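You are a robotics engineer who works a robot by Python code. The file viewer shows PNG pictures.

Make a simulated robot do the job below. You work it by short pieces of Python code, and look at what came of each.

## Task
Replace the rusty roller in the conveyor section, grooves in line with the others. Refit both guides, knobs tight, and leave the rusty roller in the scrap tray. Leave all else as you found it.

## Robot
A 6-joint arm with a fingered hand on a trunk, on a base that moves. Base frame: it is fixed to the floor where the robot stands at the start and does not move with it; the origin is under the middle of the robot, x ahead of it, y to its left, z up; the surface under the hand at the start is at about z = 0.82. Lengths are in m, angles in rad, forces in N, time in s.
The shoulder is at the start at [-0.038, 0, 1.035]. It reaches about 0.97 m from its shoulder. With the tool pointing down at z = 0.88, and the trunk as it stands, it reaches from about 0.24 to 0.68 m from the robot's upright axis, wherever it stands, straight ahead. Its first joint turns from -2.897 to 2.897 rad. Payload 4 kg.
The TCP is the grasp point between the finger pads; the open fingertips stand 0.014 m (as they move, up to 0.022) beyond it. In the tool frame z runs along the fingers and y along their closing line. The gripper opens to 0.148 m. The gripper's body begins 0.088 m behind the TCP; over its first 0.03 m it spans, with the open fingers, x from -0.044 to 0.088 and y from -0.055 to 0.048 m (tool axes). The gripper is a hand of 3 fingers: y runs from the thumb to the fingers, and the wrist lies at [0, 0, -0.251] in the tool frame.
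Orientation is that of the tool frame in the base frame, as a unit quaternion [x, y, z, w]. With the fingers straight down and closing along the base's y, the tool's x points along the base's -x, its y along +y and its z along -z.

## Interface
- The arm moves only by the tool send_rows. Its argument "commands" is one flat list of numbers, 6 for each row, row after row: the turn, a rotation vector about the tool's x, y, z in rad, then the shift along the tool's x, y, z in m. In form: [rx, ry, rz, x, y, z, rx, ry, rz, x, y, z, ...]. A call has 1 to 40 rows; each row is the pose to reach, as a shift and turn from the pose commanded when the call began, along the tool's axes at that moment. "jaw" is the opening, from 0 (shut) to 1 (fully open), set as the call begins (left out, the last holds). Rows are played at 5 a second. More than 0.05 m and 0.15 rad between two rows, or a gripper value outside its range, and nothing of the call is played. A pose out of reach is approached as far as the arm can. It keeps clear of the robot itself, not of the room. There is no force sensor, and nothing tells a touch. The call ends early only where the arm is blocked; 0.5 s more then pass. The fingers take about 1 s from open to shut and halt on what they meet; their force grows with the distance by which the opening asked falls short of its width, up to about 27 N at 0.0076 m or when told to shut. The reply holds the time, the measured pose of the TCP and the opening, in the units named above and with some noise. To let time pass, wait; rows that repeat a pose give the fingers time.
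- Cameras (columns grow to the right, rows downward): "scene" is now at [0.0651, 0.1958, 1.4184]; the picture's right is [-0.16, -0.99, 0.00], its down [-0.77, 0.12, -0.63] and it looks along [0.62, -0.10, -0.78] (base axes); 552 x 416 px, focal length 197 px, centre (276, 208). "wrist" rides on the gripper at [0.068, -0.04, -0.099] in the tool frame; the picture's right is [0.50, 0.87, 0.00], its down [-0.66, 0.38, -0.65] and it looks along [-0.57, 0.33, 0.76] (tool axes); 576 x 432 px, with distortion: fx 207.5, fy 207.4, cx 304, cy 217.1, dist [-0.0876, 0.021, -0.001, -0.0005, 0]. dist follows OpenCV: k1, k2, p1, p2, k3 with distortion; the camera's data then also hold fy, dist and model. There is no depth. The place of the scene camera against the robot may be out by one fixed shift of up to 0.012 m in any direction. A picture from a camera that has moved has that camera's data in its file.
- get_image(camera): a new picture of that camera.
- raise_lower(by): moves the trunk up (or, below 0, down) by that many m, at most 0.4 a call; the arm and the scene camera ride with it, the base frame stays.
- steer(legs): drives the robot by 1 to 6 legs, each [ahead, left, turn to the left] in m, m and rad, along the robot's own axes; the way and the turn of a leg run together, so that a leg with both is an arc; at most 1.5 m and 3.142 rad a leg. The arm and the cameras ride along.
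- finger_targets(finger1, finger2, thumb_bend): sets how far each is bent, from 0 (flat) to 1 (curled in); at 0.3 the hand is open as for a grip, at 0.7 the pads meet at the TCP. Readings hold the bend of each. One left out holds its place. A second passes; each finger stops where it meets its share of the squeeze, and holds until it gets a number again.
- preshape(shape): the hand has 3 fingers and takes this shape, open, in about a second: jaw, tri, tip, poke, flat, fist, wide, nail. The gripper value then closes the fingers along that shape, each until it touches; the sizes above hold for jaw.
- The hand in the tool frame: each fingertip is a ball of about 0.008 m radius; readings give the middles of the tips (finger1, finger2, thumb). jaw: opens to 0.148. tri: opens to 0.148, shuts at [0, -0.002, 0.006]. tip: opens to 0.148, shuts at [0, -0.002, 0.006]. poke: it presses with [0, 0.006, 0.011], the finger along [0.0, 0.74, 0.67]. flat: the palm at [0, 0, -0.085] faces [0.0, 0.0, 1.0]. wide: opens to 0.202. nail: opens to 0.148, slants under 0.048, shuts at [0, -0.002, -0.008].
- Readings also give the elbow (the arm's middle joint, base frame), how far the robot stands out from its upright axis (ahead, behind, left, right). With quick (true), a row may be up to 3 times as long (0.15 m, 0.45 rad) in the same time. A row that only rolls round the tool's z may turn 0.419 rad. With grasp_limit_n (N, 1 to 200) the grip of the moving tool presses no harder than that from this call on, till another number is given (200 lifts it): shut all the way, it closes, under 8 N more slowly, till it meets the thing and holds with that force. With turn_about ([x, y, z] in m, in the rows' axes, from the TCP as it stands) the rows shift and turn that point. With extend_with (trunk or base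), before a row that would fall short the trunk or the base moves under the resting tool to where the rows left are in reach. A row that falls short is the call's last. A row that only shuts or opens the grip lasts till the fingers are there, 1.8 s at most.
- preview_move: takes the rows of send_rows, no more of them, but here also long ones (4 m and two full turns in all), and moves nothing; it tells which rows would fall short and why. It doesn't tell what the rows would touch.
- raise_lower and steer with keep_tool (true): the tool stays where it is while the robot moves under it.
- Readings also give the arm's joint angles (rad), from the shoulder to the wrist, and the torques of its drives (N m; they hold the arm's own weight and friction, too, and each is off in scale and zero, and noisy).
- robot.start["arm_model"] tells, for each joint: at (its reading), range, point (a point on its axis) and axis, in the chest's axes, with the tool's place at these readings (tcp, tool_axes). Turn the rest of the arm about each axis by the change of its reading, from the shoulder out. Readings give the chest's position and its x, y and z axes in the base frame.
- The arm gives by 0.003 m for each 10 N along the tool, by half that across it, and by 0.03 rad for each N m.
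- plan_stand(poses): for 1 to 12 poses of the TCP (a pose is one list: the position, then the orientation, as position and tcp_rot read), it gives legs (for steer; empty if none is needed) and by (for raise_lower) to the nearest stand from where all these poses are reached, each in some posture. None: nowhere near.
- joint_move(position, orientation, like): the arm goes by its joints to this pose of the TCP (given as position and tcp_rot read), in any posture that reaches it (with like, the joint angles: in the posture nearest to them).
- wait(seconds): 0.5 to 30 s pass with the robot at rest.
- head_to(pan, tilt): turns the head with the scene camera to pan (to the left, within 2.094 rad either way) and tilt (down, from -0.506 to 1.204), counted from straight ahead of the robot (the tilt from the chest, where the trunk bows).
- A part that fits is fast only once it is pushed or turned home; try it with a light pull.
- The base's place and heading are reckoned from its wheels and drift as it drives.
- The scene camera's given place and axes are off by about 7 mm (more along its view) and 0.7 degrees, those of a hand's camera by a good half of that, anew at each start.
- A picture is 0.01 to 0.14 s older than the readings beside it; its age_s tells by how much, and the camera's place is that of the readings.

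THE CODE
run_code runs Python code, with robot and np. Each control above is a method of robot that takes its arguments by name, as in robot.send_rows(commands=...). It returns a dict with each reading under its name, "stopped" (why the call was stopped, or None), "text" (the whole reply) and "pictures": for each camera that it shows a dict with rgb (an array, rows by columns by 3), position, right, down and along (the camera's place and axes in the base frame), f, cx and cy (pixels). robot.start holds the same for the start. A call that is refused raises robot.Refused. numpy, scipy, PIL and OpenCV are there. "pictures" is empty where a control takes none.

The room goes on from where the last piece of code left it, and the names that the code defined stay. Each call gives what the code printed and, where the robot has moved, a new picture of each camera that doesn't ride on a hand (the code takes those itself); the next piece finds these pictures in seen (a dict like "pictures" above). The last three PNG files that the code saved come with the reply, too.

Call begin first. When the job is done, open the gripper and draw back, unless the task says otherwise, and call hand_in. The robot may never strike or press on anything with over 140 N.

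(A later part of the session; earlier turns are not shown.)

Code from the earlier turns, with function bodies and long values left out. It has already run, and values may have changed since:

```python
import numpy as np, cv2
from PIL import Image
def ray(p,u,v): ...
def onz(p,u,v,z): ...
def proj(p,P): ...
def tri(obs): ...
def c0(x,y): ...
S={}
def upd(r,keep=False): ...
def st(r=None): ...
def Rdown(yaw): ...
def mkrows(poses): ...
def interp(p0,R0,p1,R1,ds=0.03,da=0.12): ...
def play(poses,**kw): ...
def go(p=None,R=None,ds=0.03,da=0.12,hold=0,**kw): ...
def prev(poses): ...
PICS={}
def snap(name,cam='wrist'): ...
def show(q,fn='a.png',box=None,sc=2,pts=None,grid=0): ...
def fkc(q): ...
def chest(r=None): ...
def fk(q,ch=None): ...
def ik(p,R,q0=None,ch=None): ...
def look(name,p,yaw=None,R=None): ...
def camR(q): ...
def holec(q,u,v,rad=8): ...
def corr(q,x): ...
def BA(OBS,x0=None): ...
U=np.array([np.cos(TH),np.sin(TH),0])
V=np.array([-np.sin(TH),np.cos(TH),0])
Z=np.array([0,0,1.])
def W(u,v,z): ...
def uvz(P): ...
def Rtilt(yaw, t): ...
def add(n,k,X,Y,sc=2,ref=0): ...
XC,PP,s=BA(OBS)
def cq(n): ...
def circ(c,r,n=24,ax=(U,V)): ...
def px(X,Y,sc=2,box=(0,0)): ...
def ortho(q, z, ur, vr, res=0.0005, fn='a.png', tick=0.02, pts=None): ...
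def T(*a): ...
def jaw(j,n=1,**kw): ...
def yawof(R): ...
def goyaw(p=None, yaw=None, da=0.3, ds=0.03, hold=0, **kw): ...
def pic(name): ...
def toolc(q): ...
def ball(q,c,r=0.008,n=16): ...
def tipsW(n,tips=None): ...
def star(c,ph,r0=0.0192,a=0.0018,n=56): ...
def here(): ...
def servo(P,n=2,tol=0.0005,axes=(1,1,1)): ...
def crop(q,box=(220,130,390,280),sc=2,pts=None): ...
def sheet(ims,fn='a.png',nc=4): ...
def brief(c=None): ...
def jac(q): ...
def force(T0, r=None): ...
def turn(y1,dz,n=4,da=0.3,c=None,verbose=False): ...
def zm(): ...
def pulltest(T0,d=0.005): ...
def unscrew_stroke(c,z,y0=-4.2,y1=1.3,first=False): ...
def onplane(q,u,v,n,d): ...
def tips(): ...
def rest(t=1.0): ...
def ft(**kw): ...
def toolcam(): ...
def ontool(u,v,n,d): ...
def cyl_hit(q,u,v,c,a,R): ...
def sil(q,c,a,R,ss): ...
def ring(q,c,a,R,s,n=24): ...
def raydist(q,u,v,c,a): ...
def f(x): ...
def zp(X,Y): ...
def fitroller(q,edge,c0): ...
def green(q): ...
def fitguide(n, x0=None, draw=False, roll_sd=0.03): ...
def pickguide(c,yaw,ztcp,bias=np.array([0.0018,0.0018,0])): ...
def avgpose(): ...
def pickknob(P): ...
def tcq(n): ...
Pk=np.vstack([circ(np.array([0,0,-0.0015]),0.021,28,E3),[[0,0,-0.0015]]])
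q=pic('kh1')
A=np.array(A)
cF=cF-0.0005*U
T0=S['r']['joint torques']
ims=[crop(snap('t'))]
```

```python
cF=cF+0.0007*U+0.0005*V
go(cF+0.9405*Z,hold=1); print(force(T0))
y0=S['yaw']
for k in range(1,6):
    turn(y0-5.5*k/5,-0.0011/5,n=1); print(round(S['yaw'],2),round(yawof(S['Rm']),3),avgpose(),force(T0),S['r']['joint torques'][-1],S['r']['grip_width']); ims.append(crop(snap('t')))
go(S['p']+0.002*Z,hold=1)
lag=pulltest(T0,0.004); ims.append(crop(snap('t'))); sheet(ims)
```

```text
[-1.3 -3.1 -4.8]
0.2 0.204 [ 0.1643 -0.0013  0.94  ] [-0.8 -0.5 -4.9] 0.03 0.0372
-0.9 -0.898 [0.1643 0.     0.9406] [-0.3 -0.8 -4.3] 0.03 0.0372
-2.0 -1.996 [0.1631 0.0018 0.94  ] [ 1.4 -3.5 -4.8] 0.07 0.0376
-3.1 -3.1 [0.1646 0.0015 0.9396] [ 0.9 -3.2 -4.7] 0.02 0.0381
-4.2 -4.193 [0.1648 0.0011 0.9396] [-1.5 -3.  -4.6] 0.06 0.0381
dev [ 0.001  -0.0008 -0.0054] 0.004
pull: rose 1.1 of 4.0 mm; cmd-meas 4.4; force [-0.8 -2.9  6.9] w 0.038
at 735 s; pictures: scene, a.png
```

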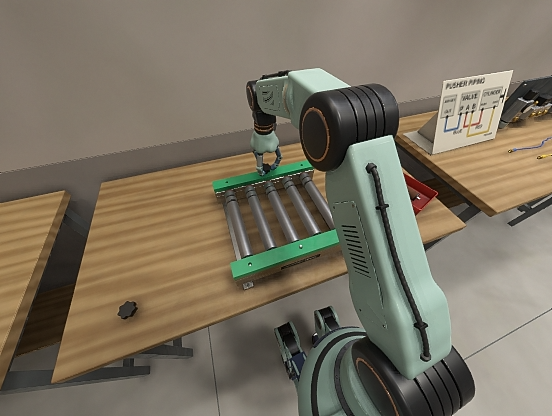

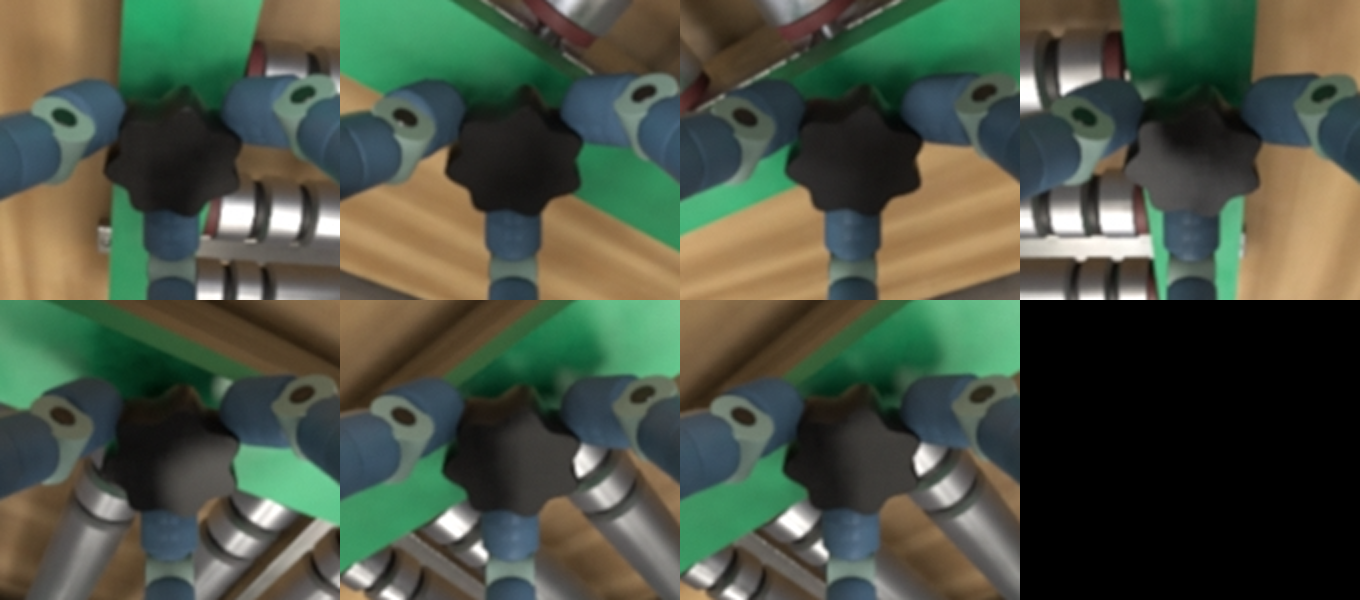

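```python
def resync():
    d=(S['Rm']*S['R'].inv()).as_rotvec()
    if abs(d[2])>0.025:
        y=S['yaw']+d[2]; print('resync yaw',d); S['R']=Rdown(y); S['yaw']=y
def screw_stroke(c,z,y0=1.3,y1=-4.2,n=5,lim=200,tmax=0.25):
    go(c+(z+0.0005)*Z,hold=1); jaw(0.45); goyaw(yaw=y0,da=0.25,hold=1); resync(); go(c+z*Z,hold=1)
    T0=S['r']['joint torques']; jaw(0,2,grasp_limit_n=lim); im=[crop(snap('t'))]; y0=S['yaw']; out=[]
    for k in range(1,n+1):
        r=turn(y0+(y1-y0)*k/n,-0.0011/n,n=1); t6=S['r']['joint torques'][-1]; out.append((round(S['yaw'],2),t6,S['r']['grip_width']))
        if r['stopped'] or abs(t6)>tmax: break
    print(out,avgpose(),force(T0)); im.append(crop(snap('t'))); return im,abs(t6)>tmax
cF=W(0.1638+0.0008,0.0012,0)
ims=[]; zK=0.9425
for i in range(3):
    im,tight=screw_stroke(cF,zK); ims+=im; zK-=0.0011
    if tight: break
sheet(ims); print(zK)
```

```text
[(np.float64(0.2), 0.02, 0.0384), (np.float64(-0.9), 0.03, 0.0384), (np.float64(-2.0), 0.02, 0.0384), (np.float64(-3.1), 0.07, 0.0387), (np.float64(-4.2), -0.01, 0.0388)] [ 0.1654 -0.0001  0.9387] [-2.9  0.5  3.2]
dev [ 0.0014 -0.0014 -0.0036] 0.003
dev [ 0.0024 -0.002  -0.003 ] 0.004
[(np.float64(0.2), 0.05, 0.0393), (np.float64(-0.9), 0.02, 0.039), (np.float64(-2.0), 0.0, 0.0397), (np.float64(-3.1), 0.04, 0.0396), (np.float64(-4.2), 0.06, 0.0396)] [ 0.166  -0.0009  0.9378] [-4.4  0.8  4.4]
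dev [ 0.0024 -0.0019 -0.0034] 0.004
dev [ 0.0029 -0.0002 -0.0032] 0.003
[(np.float64(0.2), 0.07, 0.0383), (np.float64(-0.9), 0.05, 0.0387), (np.float64(-2.0), 0.02, 0.0393), (np.float64(-3.1), 0.03, 0.0401), (np.float64(-4.2), 0.02, 0.0393)] [ 0.1647 -0.0013  0.9371] [-2.3  0.6  0.5]
0.9392
at 794 s; pictures: scene, a.png
```

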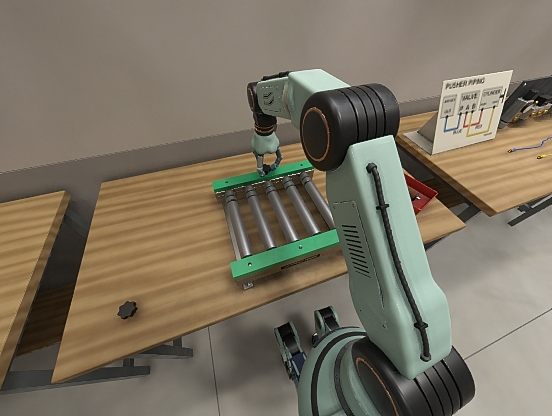

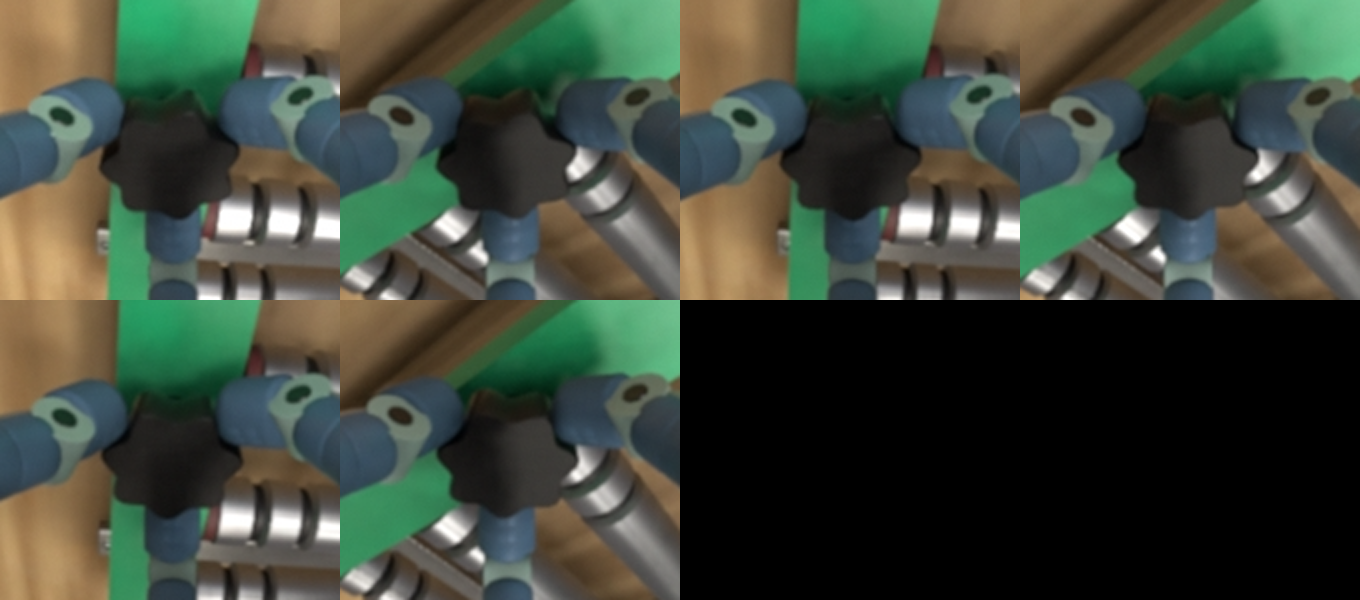

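```python
def final_stroke(c,z,y0=1.3,step=0.25,tmax=0.3,regrip=True):
    if regrip:
        go(c+(z+0.0005)*Z,hold=1); jaw(0.45); goyaw(yaw=y0,da=0.25,hold=1); resync(); go(c+z*Z,hold=1)
        jaw(0,2,grasp_limit_n=200)
    ims=[crop(snap('t'),box=(240,150,370,260))]
    while S['yaw']-step>-4.25:
        r=turn(S['yaw']-step,-0.0002*step,n=1); t6=r['joint torques'][-1]
        print(round(S['yaw'],2),'lag',round(float((S['Rm']*S['R'].inv()).as_rotvec()[2]),3),'T6',t6,'w',r['grip_width']); ims.append(crop(snap('t'),box=(240,150,370,260)))
        if r['stopped'] or abs(t6)>tmax: break
    return ims
ims=final_stroke(cF,0.9392,tmax=0.2); sheet(ims,nc=6)
```

```text
1.05 lag -0.003 T6 0.08 w 0.0388
0.8 lag -0.003 T6 0.02 w 0.0392
0.55 lag 0.003 T6 0.05 w 0.0392
0.3 lag -0.001 T6 0.05 w 0.0392
0.05 lag -0.0 T6 0.01 w 0.0389
-0.2 lag -0.002 T6 0.11 w 0.0389
-0.45 lag 0.0 T6 0.02 w 0.0385
-0.7 lag -0.0 T6 0.0 w 0.0385
-0.95 lag -0.004 T6 0.07 w 0.0385
-1.2 lag -0.003 T6 0.03 w 0.0383
-1.45 lag 0.002 T6 0.04 w 0.0386
-1.7 lag 0.0 T6 0.08 w 0.0386
-1.95 lag 0.002 T6 0.08 w 0.0385
-2.2 lag 0.003 T6 0.08 w 0.0389
-2.45 lag 0.003 T6 0.13 w 0.039
-2.7 lag 0.006 T6 0.17 w 0.0389
-2.95 lag 0.005 T6 0.26 w 0.0386
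at 819 s; pictures: scene, a.png
```

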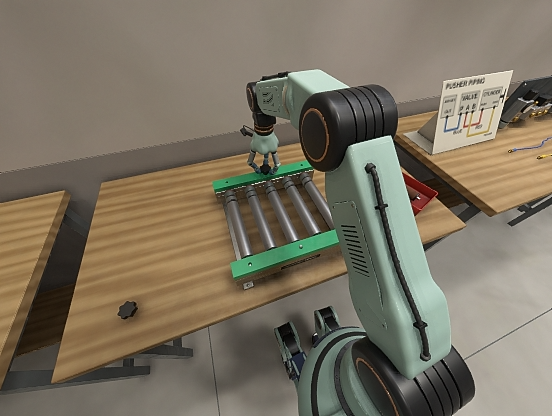

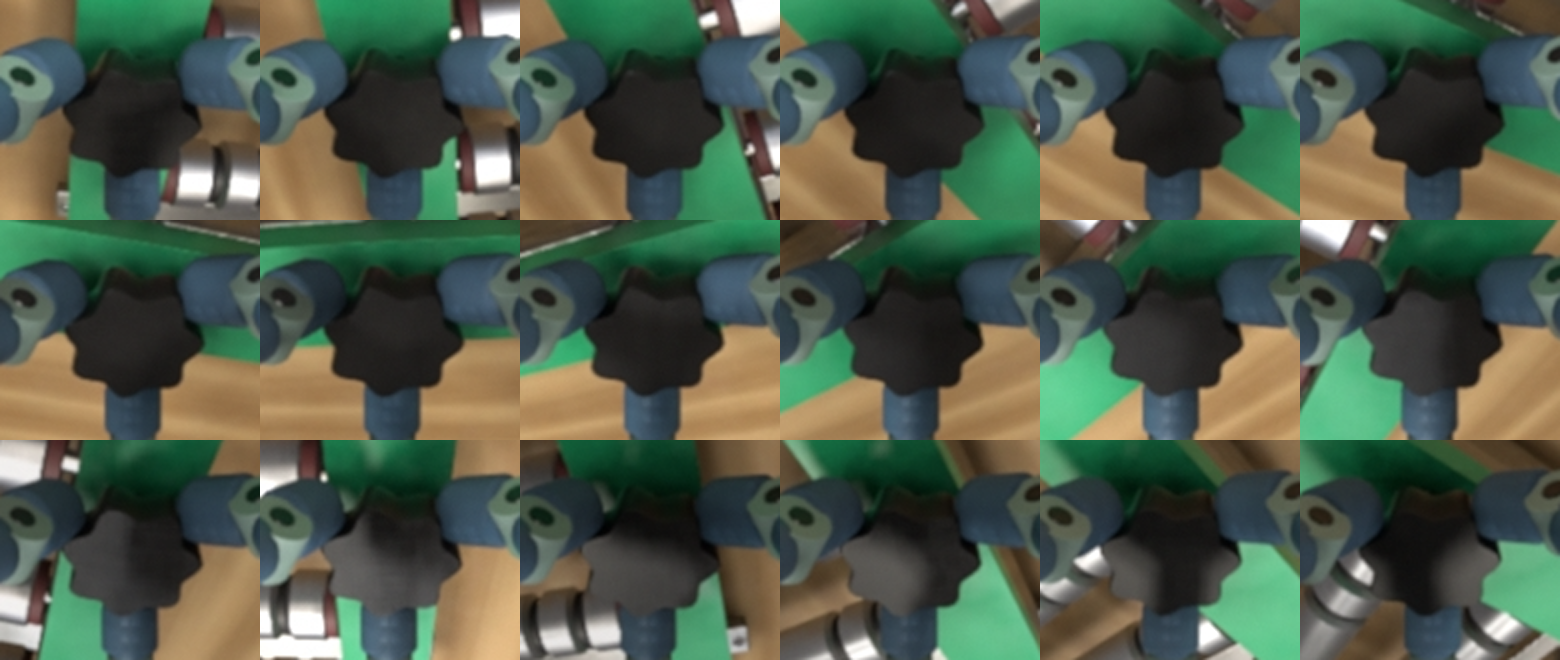

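```python
def kview(q,u0): return ortho(q,0.939,(u0-0.03,u0+0.03),(-0.03,0.03),res=0.00023,fn=None,tick=1,pts=[(u0,0)])
ims=[kview(corr(snap('t'),XC),0.1638)]
for i in range(7):
    r=turn(S['yaw']-0.1,0,n=1); t6=r['joint torques'][-1]
    print(round(S['yaw'],2),'lag',round(float((S['Rm']*S['R'].inv()).as_rotvec()[2]),3),'T6',t6,'w',r['grip_width'],r['fingertips']); ims.append(kview(corr(snap('t'),XC),0.1638))
    if r['stopped'] or abs(t6)>0.6: break
sheet(ims,nc=4)
```

```text
-3.05 lag 0.006 T6 0.27 w 0.0386 [[0.0222, 0.0084, 0.0047], [-0.0234, 0.0126, 0.0044], [0.0001, -0.0261, 0.0048]]
-3.15 lag 0.006 T6 0.26 w 0.0386 [[0.021, 0.0104, 0.0053], [-0.0234, 0.0126, 0.0044], [0.0001, -0.0261, 0.0048]]
-3.25 lag 0.006 T6 0.32 w 0.0386 [[0.021, 0.0104, 0.0053], [-0.0234, 0.0126, 0.0044], [0.0001, -0.0261, 0.0048]]
-3.35 lag 0.006 T6 0.38 w 0.0387 [[0.021, 0.0104, 0.0053], [-0.0234, 0.0126, 0.0044], [0.0001, -0.0261, 0.0048]]
-3.45 lag 0.007 T6 0.41 w 0.0388 [[0.021, 0.0104, 0.0053], [-0.0234, 0.0126, 0.0044], [0.0001, -0.0261, 0.0048]]
-3.55 lag 0.012 T6 0.4 w 0.0387 [[0.021, 0.0104, 0.0053], [-0.0227, 0.012, 0.0052], [0.0001, -0.0261, 0.0048]]
-3.65 lag 0.009 T6 0.46 w 0.0386 [[0.021, 0.0104, 0.0053], [-0.0229, 0.0137, 0.005], [0.0001, -0.0261, 0.0048]]
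at 824 s; pictures: scene, a.png
```

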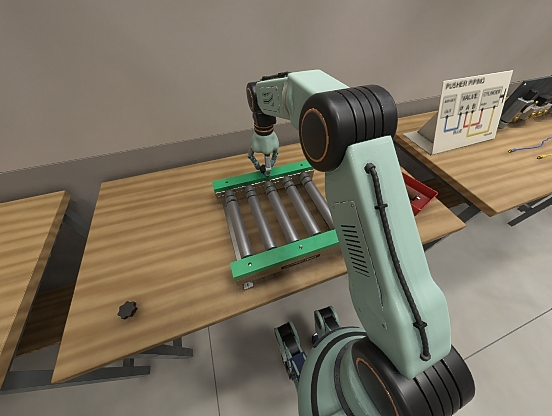

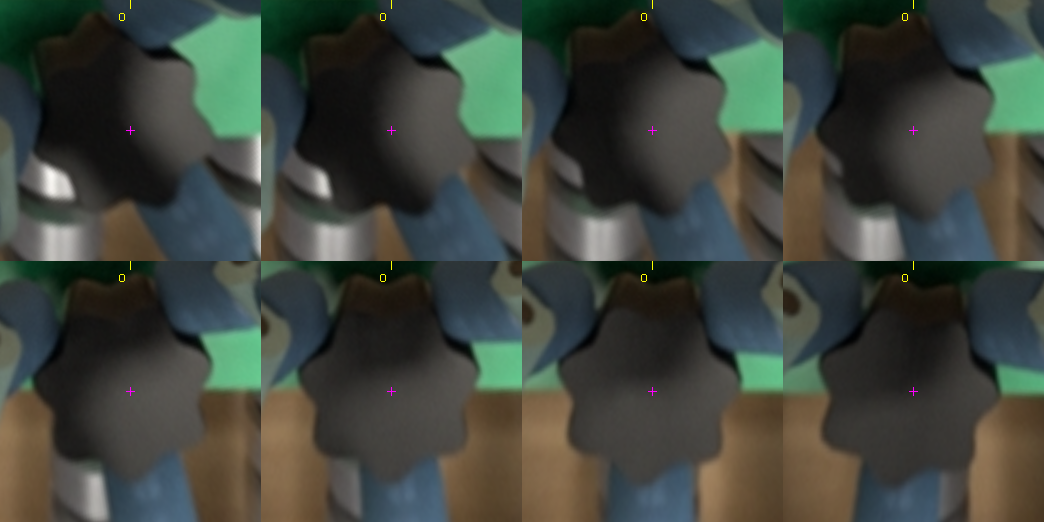

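```python
ims=[kview(corr(snap('t'),XC),0.1638)]
for i in range(6):
    r=turn(S['yaw']-0.1,0,n=1); t6=r['joint torques'][-1]
    print(round(S['yaw'],2),'lag',round(float((S['Rm']*S['R'].inv()).as_rotvec()[2]),3),'T6',t6,'w',r['grip_width'],r['joint angles'][-1]); ims.append(kview(corr(snap('t'),XC),0.1638))
    if r['stopped'] or abs(t6)>0.9: break
sheet(ims,nc=4)
```

```text
-3.75 lag 0.012 T6 0.52 w 0.0386 2.342
-3.85 lag 0.017 T6 0.51 w 0.0386 2.443
-3.95 lag 0.021 T6 0.57 w 0.0386 2.534
-4.05 lag 0.021 T6 0.58 w 0.0386 2.635
-4.15 lag 0.018 T6 0.6 w 0.0386 2.737
-4.25 lag 0.022 T6 0.66 w 0.039 2.84
at 829 s; pictures: scene, a.png
```

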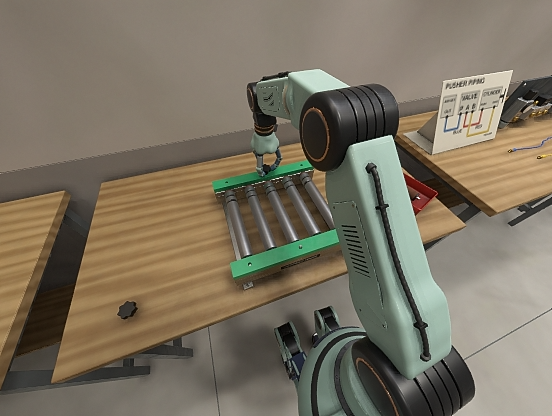

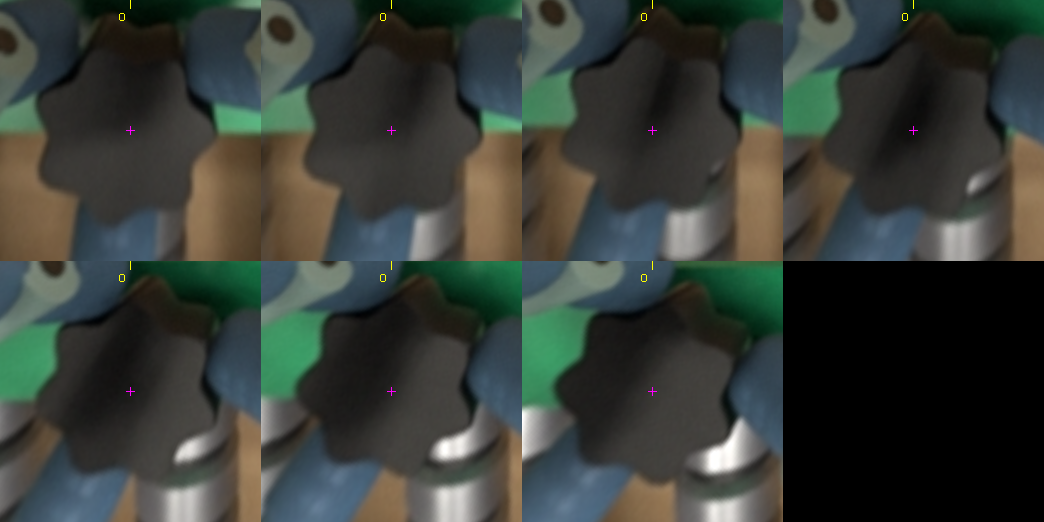

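```python
ims=[kview(corr(snap('t'),XC),0.1638)]
r=turn(S['yaw']+0.06,0,n=1); print(r['joint torques'][-1]); ims.append(kview(corr(snap('t'),XC),0.1638))
jaw(0.45,2); ims.append(kview(corr(snap('t'),XC),0.1638)); rest(3); ims.append(kview(corr(snap('t'),XC),0.1638))
sheet(ims,nc=4); print(avgpose(),S['r']['joint torques'])
```

```text
0.46
[ 0.1651 -0.0002  0.9373] [-0.31, -21.51, 0.19, -7.72, -0.06, 0.07, 0.03]
at 834 s; pictures: scene, a.png
```

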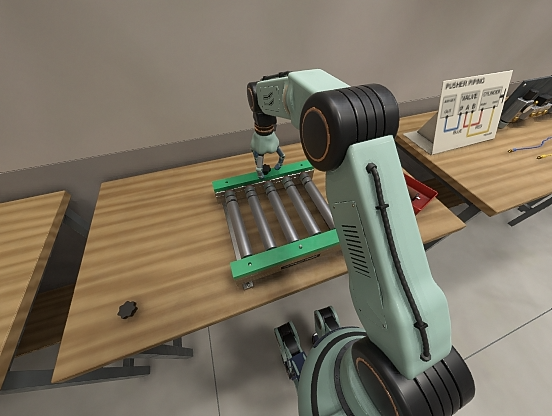

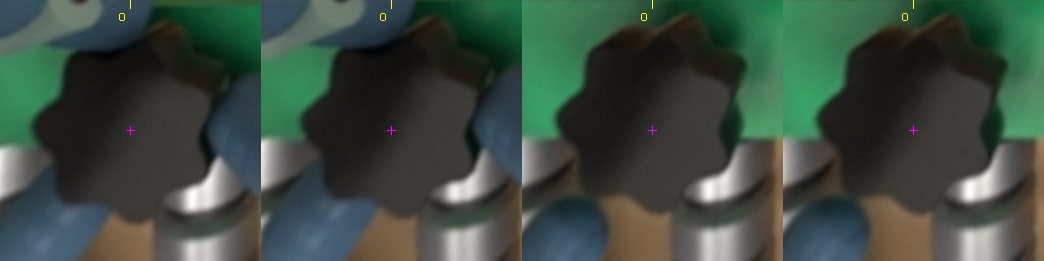

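```python
goyaw(yaw=-1.0,da=0.25,hold=1); resync(); go(cF+0.9385*Z,hold=1); jaw(0,2); tips()
ims=[kview(corr(snap('t'),XC),0.1638)]
for i in range(11):
    r=turn(S['yaw']-0.1,0,n=1); t6=r['joint torques'][-1]
    print(round(S['yaw'],2),'lag',round(float((S['Rm']*S['R'].inv()).as_rotvec()[2]),3),'T6',t6,'w',r['grip_width']); ims.append(kview(corr(snap('t'),XC),0.1638))
    if r['stopped'] or abs(t6)>0.8: break
sheet(ims,nc=6)
```

```text
w 0.0389 bend [0.6, 0.62, 0.6] tips [[23.8, 13.6, 5.1], [-21.1, 11.7, 4.1], [-0.1, -24.9, 4.7]]
-1.1 lag -0.0 T6 0.24 w 0.0382
-1.2 lag 0.011 T6 0.52 w 0.0386
-1.3 lag 0.019 T6 0.6 w 0.0381
-1.4 lag 0.027 T6 0.8 w 0.0381
-1.5 lag 0.023 T6 0.79 w 0.0381
-1.6 lag 0.021 T6 0.85 w 0.0386
at 844 s; pictures: scene, a.png
```

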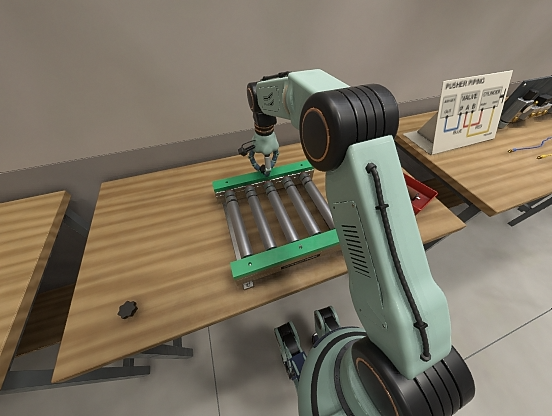

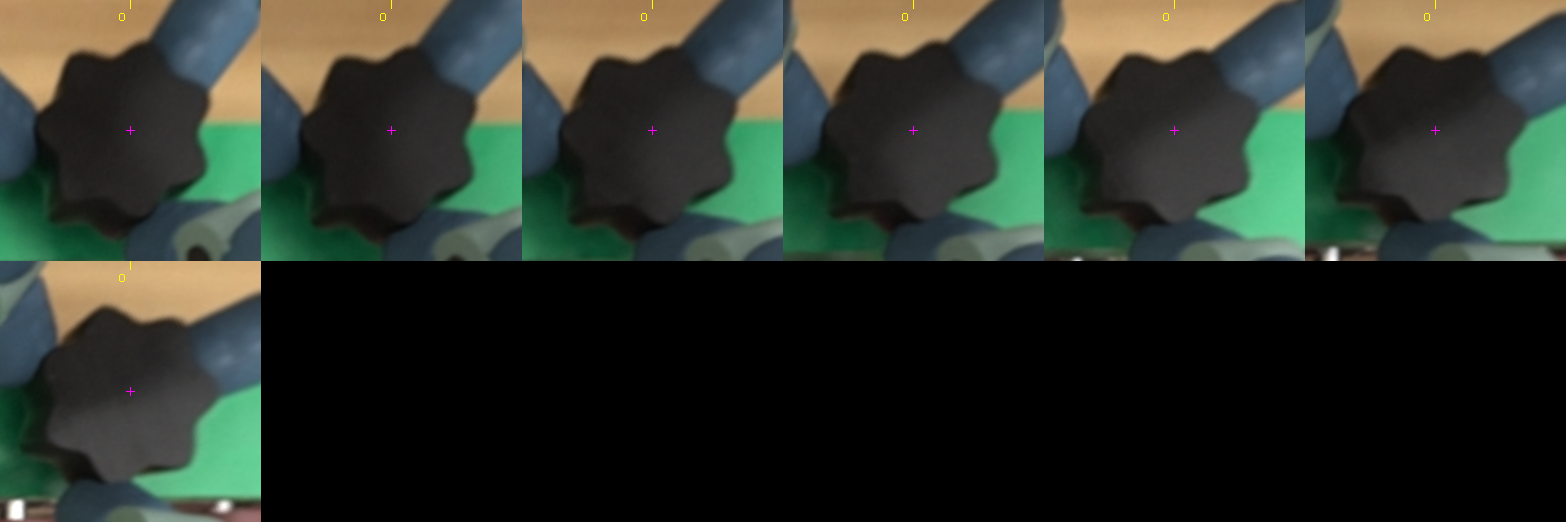

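```python
r=turn(S['yaw']+0.1,0,n=1); print(r['joint torques'][-1]); jaw(0.48,2); go(cF+0.99*Z,ds=0.01); resync()
goyaw(W(-0.05,0.3,0.99),-0.4); goyaw(W(-0.149,0.49,0.94),0.3); goyaw(W(-0.149,0.49,0.885),hold=1); pic('kj1')
goyaw(yaw=-1.27,da=0.2,hold=1); resync(); pic('kj2'); goyaw(yaw=-2.84,da=0.2,hold=1); resync(); pic('kj3'); goyaw(yaw=0.3,da=0.2,hold=1); resync(); pic('kj4')
c=W(-0.151,0.488,0)
ims=[ortho(cq(n),0.8475,(-0.185,-0.115),(0.453,0.523),res=0.0002,fn=None,tick=0.01,pts=[(-0.151,0.488)]+[tuple(x[:2]) for x in uvz(circ(c,0.021))]) for n in ['kj1','kj2','kj3','kj4']]
sheet(ims,nc=4)
for n in ['kj1','kj2','kj3','kj4']: print(uvz(toolc(PICS[n])[0]),uvz(PICS[n]['tcp'][0]))
```

```text
0.81
dev [ 0.0018 -0.0035 -0.001 ] 0.003
[-0.1495  0.485   0.8833] [-0.1477  0.4863  0.884 ]
[-0.1499  0.4877  0.8856] [-0.1495  0.488   0.8849]
[-0.1505  0.4884  0.8861] [-0.1496  0.4883  0.8853]
[-0.1492  0.4878  0.8869] [-0.1483  0.489   0.8865]
at 863 s; pictures: scene, a.png
```

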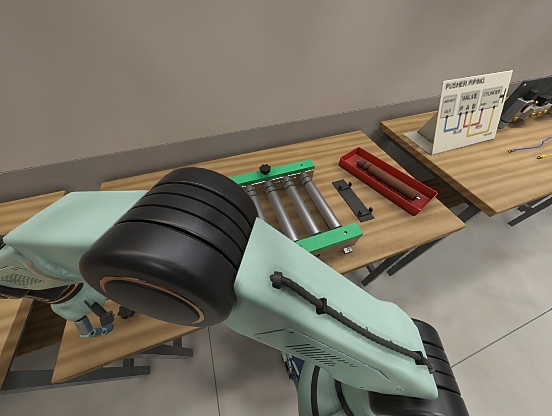

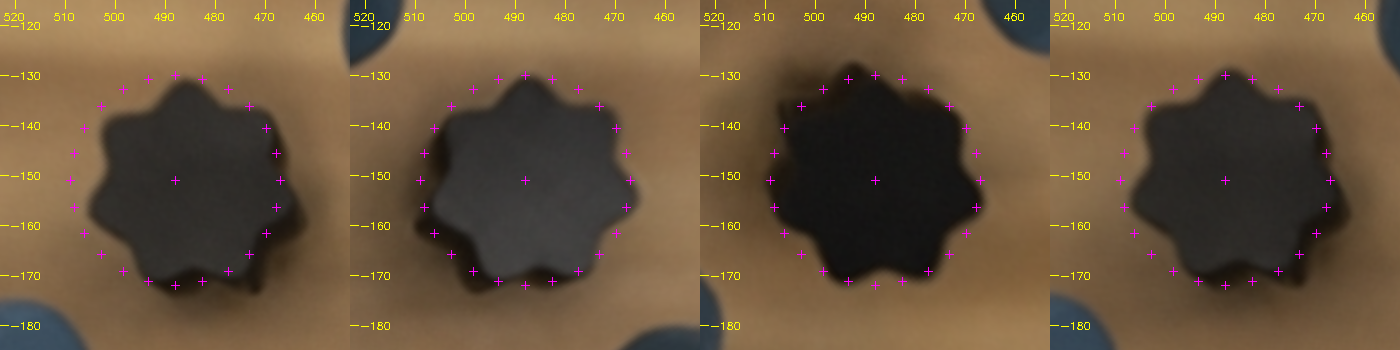

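```python
pickknob(W(-0.1505,0.4888,0)); pic('kg1'); a=show(tcq('kg1'),None,box=(255,160,355,250),sc=6,pts=Pk)
go(W(-0.15,0.485,0.95),ds=0.015); goyaw(W(-0.13,0.28,0.99),0.8); goyaw(W(-0.1638,0.0,0.985),1.3,hold=1); resync(); st()
cN=W(-0.1638+0.001,0.0008,0)
go(cN+0.965*Z,ds=0.008,hold=1); A=[avgpose()]
q=pic('kh2'); b=show(q,None,box=(255,140,355,230),sc=6,pts=[W(-0.1638,-0.0004,0.9185),W(-0.1638,-0.0004,0.911)])
for z in [0.958,0.954,0.951,0.949]:
    go(cN+z*Z,hold=1); A.append(avgpose())
A=np.array(A); print(A); print((S['Rm']*S['R'].inv()).as_rotvec()); sheet([a,b])
```

```text
[-0.1504  0.4866  0.8475]
w 0.0383 bend [0.6, 0.6, 0.6] tips [[23.4, 12.6, 5.7], [-22.3, 13.5, 5.4], [0.3, -26.1, 5.9]]
w 0.0372 bend [0.6, 0.61, 0.6] tips [[23.4, 12.6, 5.7], [-21.9, 12.7, 5.1], [-0.8, -23.3, 5.4]]
w 0.0372 bend [0.6, 0.61, 0.6] tips [[23.4, 12.6, 5.7], [-21.9, 12.7, 5.1], [0.7, -24.2, 4.9]]
t 878.7 stop None pos [0.3518, 0.1154, 0.985] q [-0.606, 0.796, 0.003, -0.002] w 0.0375 bend [0.6, 0.61, 0.6] 
  J [-0.112, -0.295, 0.0, 2.32, -0.021, 0.939, -2.627] T [-0.83, -6.21, 0.17, -7.3, -0.05, 0.17, 0.02] base [0.1047, 0.0558, 0.12] trunk [-0.185, 0.131]
[[-0.1638 -0.0015  0.9647]
 [-0.1637 -0.002   0.9585]
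 [-0.1635 -0.0015  0.9533]
 [-0.1644 -0.0026  0.952 ]
 [-0.1631 -0.0016  0.9502]]
[-0.002   0.006  -0.0002]
at 882 s; pictures: scene, a.png
```

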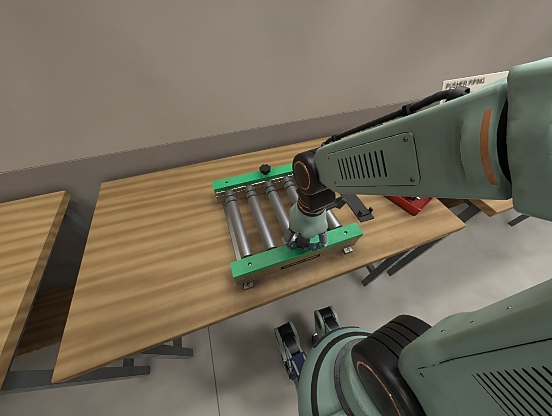

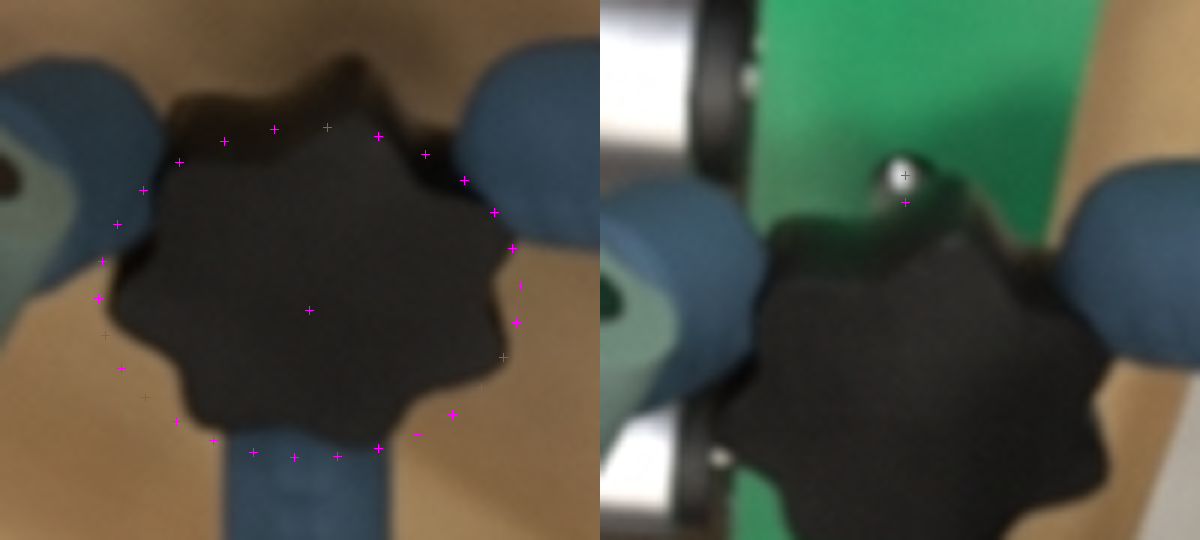

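```python
cN=cN+0.0014*V
go(cN+0.950*Z,hold=1); T0=S['r']['joint torques']
for z in [0.9485,0.947,0.946,0.945,0.944,0.943,0.942,0.941,0.940]:
    go(cN+z*Z,hold=1); F=force(T0); print(z,avgpose(),F)
    if F[2]<-4.5: break
ims=[crop(snap('t'))]; sheet(ims)
```

```text
0.9485 [-0.1638 -0.0008  0.9495] [ 0.1 -0.3 -0.6]
0.947 [-0.1631 -0.0012  0.9479] [-0.4 -0.2  0.8]
0.946 [-0.1636  0.0003  0.9468] [-0.1 -0.  -2.1]
0.945 [-0.1626 -0.0004  0.9458] [-0.1 -0.5 -1.1]
0.944 [-0.1636  0.0007  0.9455] [-1.  -0.3  1.6]
0.943 [-0.1623 -0.0003  0.9429] [-1.1 -0.7  1.2]
0.942 [-0.1625 -0.0004  0.9429] [-2.9 -2.   0.7]
0.941 [-0.1623 -0.0005  0.9427] [-1.4 -2.7 -3. ]
0.94 [-0.1622 -0.0006  0.9425] [-0.8 -3.1 -5.2]
at 888 s; pictures: scene, a.png
```

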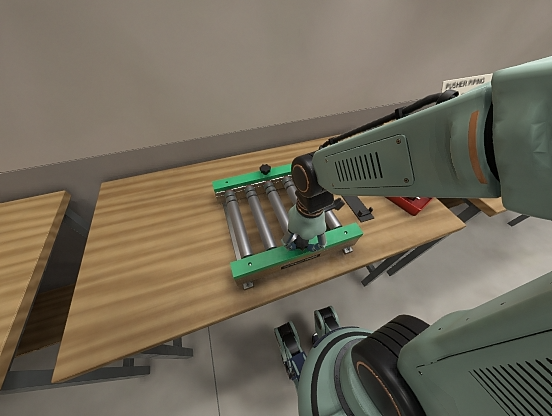

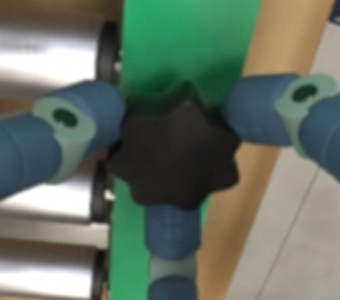

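```python
cN=cN-0.0005*V
go(cN+0.9405*Z,hold=1)
y0=S['yaw']
for k in range(1,6):
    turn(y0-5.5*k/5,-0.0011/5,n=1); print(round(S['yaw'],2),round(yawof(S['Rm']),3),avgpose(),force(T0),S['r']['joint torques'][-1],S['r']['grip_width']); ims.append(crop(snap('t')))
go(S['p']+0.002*Z,hold=1)
lag=pulltest(T0,0.004); ims.append(crop(snap('t'))); sheet(ims)
```

```text
0.2 0.198 [-0.1633 -0.0014  0.9429] [-0.1  0.8 -5.2] 0.07 0.038
-0.9 -0.9 [-0.1635  0.      0.9426] [ 0.5  0.3 -6. ] 0.02 0.037
-2.0 -2.001 [-0.1642  0.0004  0.9428] [ 1.6 -2.8 -5.3] 0.03 0.0381
-3.1 -3.1 [-0.1641  0.0004  0.9421] [ 2.3 -0.8 -2.9] -0.01 0.0389
-4.2 -4.198 [-0.1626 -0.0001  0.9422] [ 1.1 -3.6 -4.4] -0.03 0.0391
pull: rose -0.4 of 4.0 mm; cmd-meas 3.4; force [ 0.7 -3.6  8.3] w 0.0385
at 900 s; pictures: scene, a.png
```

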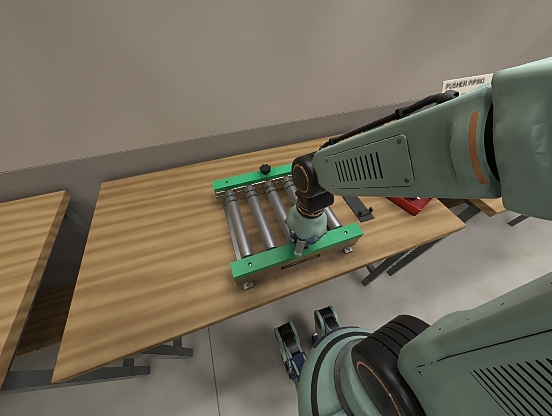

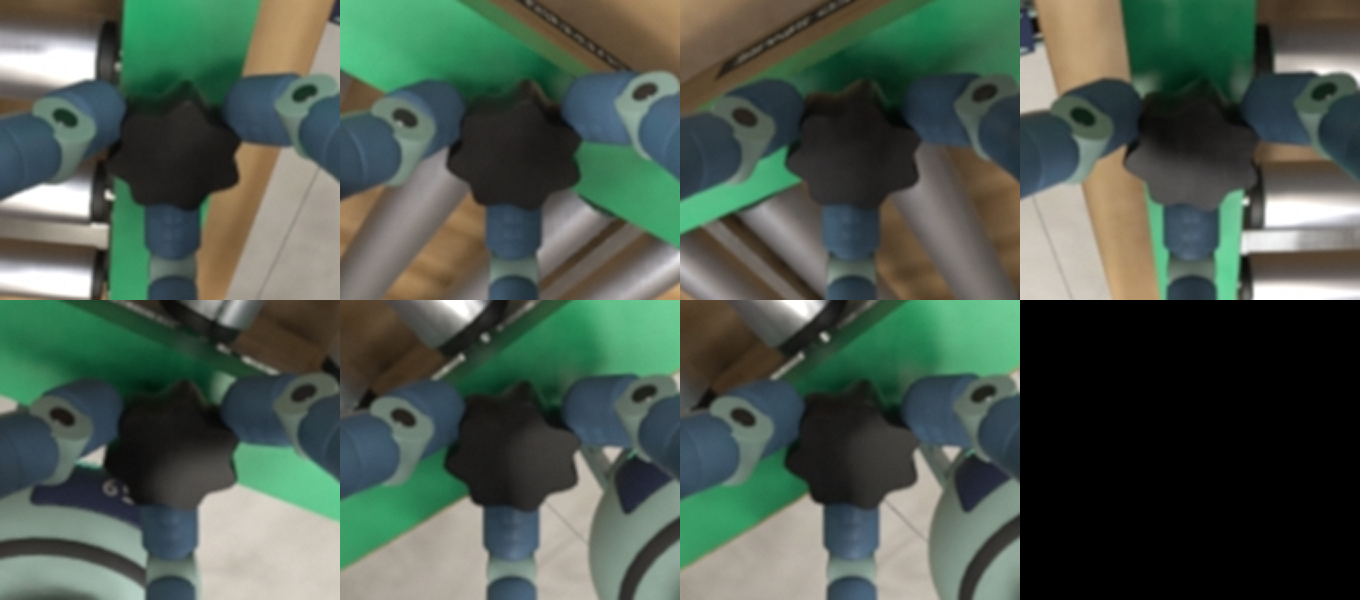

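```python
cN=W(-0.1638+0.0008,0.0008,0)
ims=[]; zK=0.9415
for i in range(3):
    im,tight=screw_stroke(cN,zK); ims+=im; zK-=0.0011
    if tight: break
sheet(ims); print(zK)
```

```text
[(np.float64(0.2), 0.05, 0.039), (np.float64(-0.9), 0.0, 0.039), (np.float64(-2.0), 0.06, 0.0392), (np.float64(-3.1), 0.06, 0.0393), (np.float64(-4.2), 0.01, 0.0396)] [-0.1627 -0.0026  0.9413] [-0.1  0.8  2.9]
[(np.float64(0.2), 0.04, 0.039), (np.float64(-0.9), 0.08, 0.0389), (np.float64(-2.0), -0.01, 0.039), (np.float64(-3.1), 0.05, 0.0388), (np.float64(-4.2), 0.04, 0.0388)] [-0.1626 -0.0019  0.9395] [-2.2  1.6 -0.5]
[(np.float64(0.2), 0.06, 0.0366), (np.float64(-0.9), 0.01, 0.0364), (np.float64(-2.0), 0.06, 0.0367), (np.float64(-3.1), 0.11, 0.0367), (np.float64(-4.2), 0.06, 0.0364)] [-0.1614 -0.0014  0.9376] [-3.3 -1.2  5.3]
0.9382
at 961 s; pictures: scene, a.png
```

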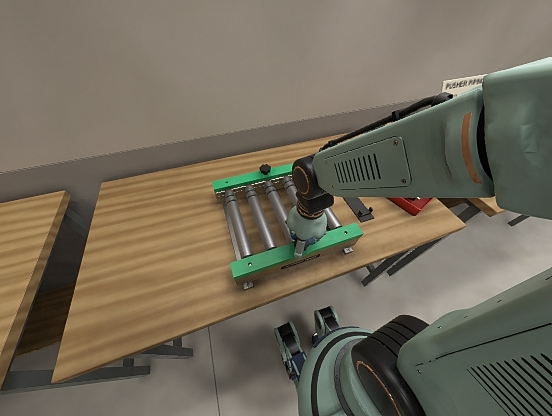

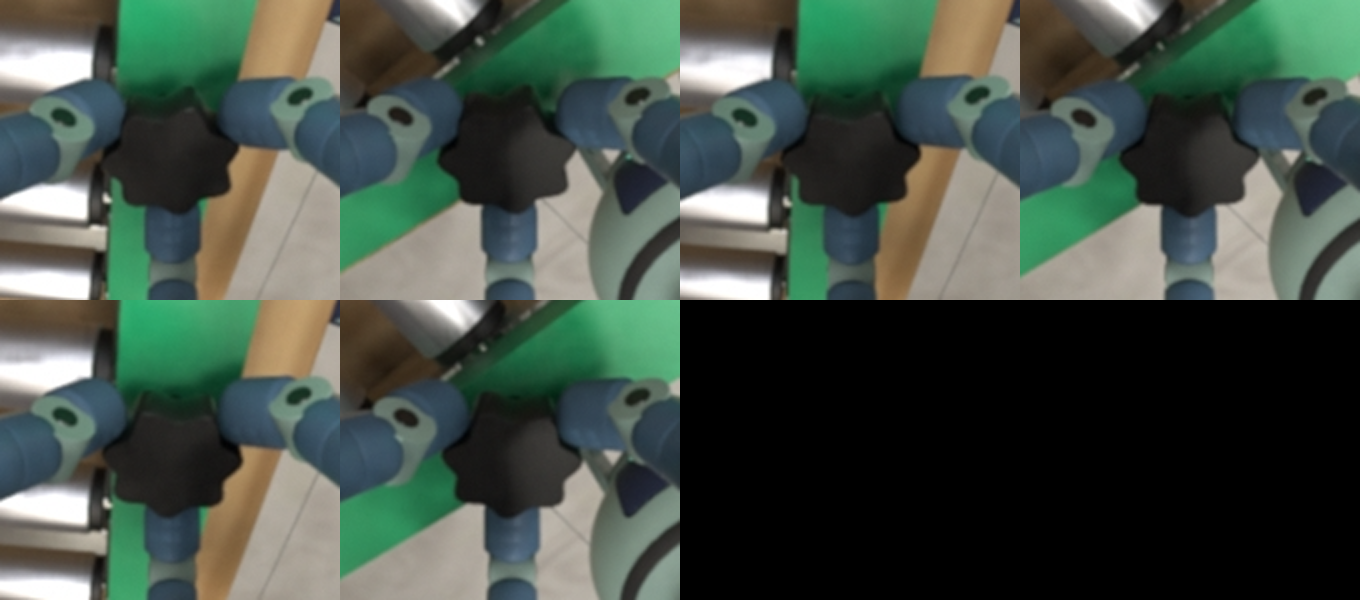

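```python
ims=final_stroke(cN,0.9382,tmax=0.7); sheet(ims,nc=6)
```

```text
1.05 lag 0.002 T6 0.04 w 0.0365
0.8 lag -0.001 T6 0.02 w 0.0369
0.55 lag -0.003 T6 0.09 w 0.0369
0.3 lag -0.001 T6 0.07 w 0.0369
0.05 lag -0.002 T6 0.05 w 0.0369
-0.2 lag -0.002 T6 0.05 w 0.0369
-0.45 lag -0.004 T6 -0.01 w 0.0369
-0.7 lag -0.0 T6 0.02 w 0.037
-0.95 lag -0.001 T6 0.06 w 0.0368
-1.2 lag -0.001 T6 0.07 w 0.0368
-1.45 lag -0.005 T6 -0.01 w 0.0368
-1.7 lag 0.006 T6 0.04 w 0.0368
-1.95 lag -0.005 T6 0.05 w 0.0366
-2.2 lag -0.004 T6 0.06 w 0.0365
-2.45 lag -0.0 T6 0.11 w 0.0366
-2.7 lag 0.004 T6 0.19 w 0.0366
-2.95 lag 0.003 T6 0.23 w 0.0366
-3.2 lag 0.006 T6 0.28 w 0.0373
-3.45 lag 0.009 T6 0.34 w 0.0371
-3.7 lag 0.014 T6 0.47 w 0.0372
-3.95 lag 0.018 T6 0.55 w 0.0372
-4.2 lag 0.016 T6 0.66 w 0.0372
at 990 s; pictures: scene, a.png
```

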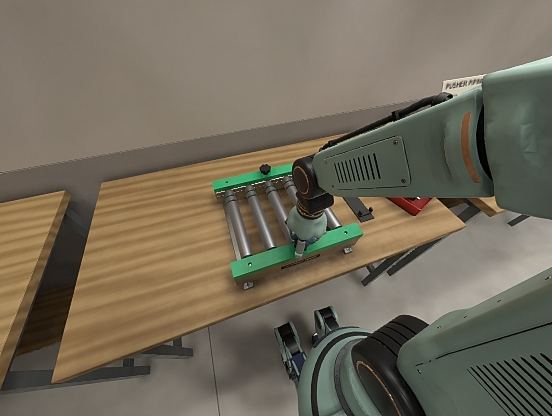

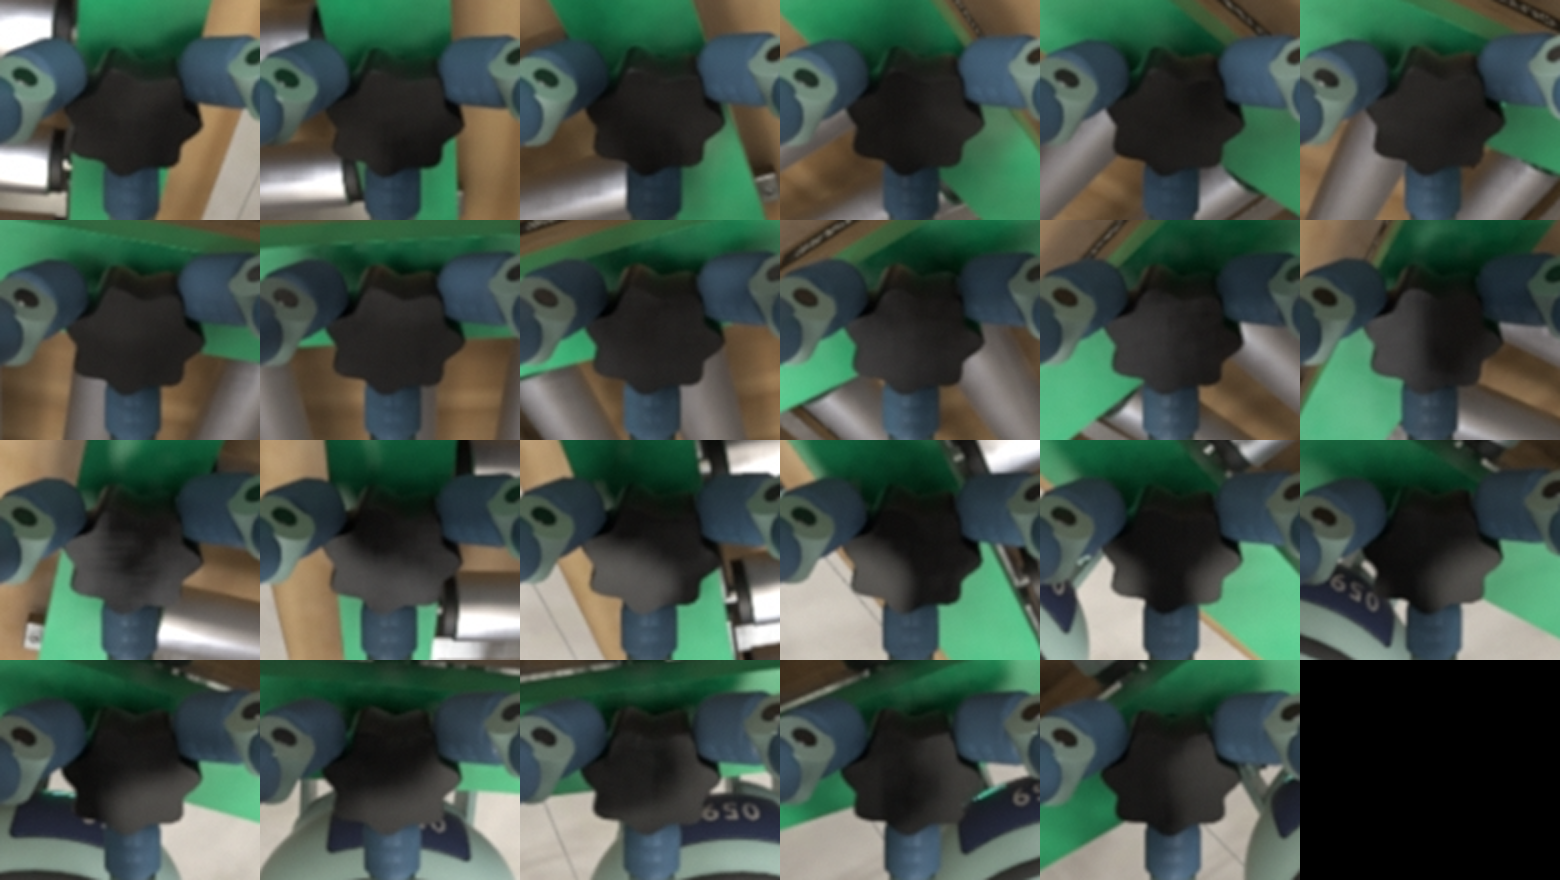

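```python
ims=[kview(corr(snap('t'),XC),-0.1638)]
jaw(0.45,2); ims.append(kview(corr(snap('t'),XC),-0.1638))
goyaw(yaw=-1.0,da=0.2,hold=1); resync(); go(cN+0.9378*Z,hold=1); jaw(0,2); tips()
ims.append(kview(corr(snap('t'),XC),-0.1638))
for i in range(10):
    r=turn(S['yaw']-0.1,0,n=1); t6=r['joint torques'][-1]
    print(round(S['yaw'],2),'lag',round(float((S['Rm']*S['R'].inv()).as_rotvec()[2]),3),'T6',t6,'w',r['grip_width']); ims.append(kview(corr(snap('t'),XC),-0.1638))
    if r['stopped'] or abs(t6)>0.82: break
jaw(0.48,2); ims.append(kview(corr(snap('t'),XC),-0.1638)); rest(2); ims.append(kview(corr(snap('t'),XC),-0.1638))
sheet(ims,nc=6)
```

```text
w 0.0383 bend [0.6, 0.62, 0.6] tips [[23.5, 13.7, 5.6], [-19.9, 11.8, 5.2], [0.0, -25.4, 4.9]]
-1.1 lag 0.006 T6 0.17 w 0.038
-1.2 lag 0.013 T6 0.45 w 0.0381
-1.3 lag 0.02 T6 0.65 w 0.0381
-1.4 lag 0.021 T6 0.66 w 0.0383
-1.5 lag 0.021 T6 0.82 w 0.0379
-1.6 lag 0.024 T6 0.78 w 0.0379
-1.7 lag 0.023 T6 0.87 w 0.0385
at 1007 s; pictures: scene, a.png
```

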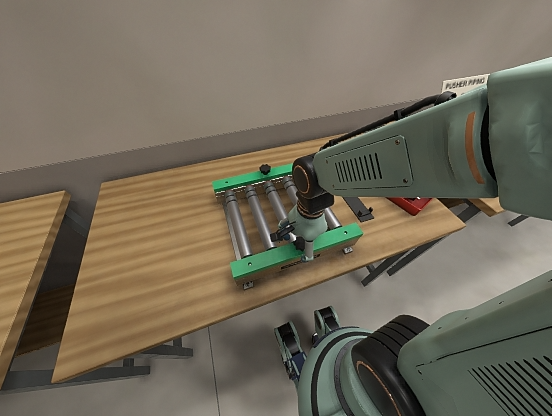

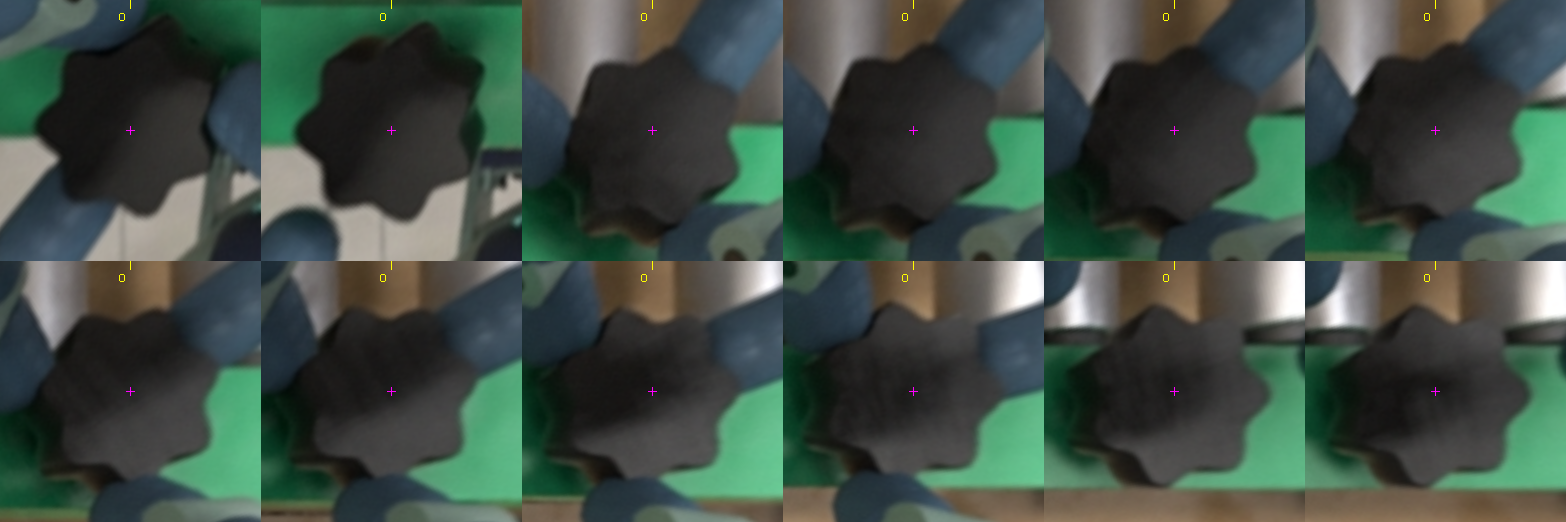

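```python
go(cN+0.99*Z,ds=0.01); resync(); goyaw(W(0.1638,0,0.99),-1.6); goyaw(W(0.1638,0,0.97)); q=pic('e0'); k=kview(q,0.1638)
go(W(0.1638,0,1.0)); jaw(1.0)
goyaw([0.65,0.15,1.06],-3.54,hold=1); resync(); pic('e6')
goyaw([0.52,-0.08,1.06],0.12,hold=1); resync(); pic('e1')
goyaw(W(0.03,-0.42,1.0),-2.3,hold=1); resync(); pic('e5')
goyaw(W(-0.12,0,1.06),-0.4,hold=1); resync(); go(R=Rtilt(-0.4,-0.45)); pic('e10'); go(R=Rdown(-0.4))
sheet([PICS[n]['rgb'] for n in ['w6','w10','w1','e6','e10','e1']],'a.png',nc=3)
ims=[ortho(cq(n),0.911,r,(-0.21,0.21),res=0.0003,fn=None,tick=0.02,pts=[(u0,-0.1497),(u0,0),(u0,0.1497)]) for n,r,u0 in [('w6',(0.07,0.2),0.1638),('e6',(0.07,0.2),0.1638),('w10',(-0.2,-0.12),-0.1638),('e10',(-0.2,-0.12),-0.1638)]]
Image.fromarray(np.vstack(ims)).save('b.png')
kk=np.zeros((432,261,3),np.uint8); kk[:261]=k[:261,:261]
Image.fromarray(np.hstack([PICS['m5']['rgb'],PICS['e5']['rgb'],kk])).save('c.png')
```

```text
at 1035 s; pictures: scene, a.png, b.png, c.png
```

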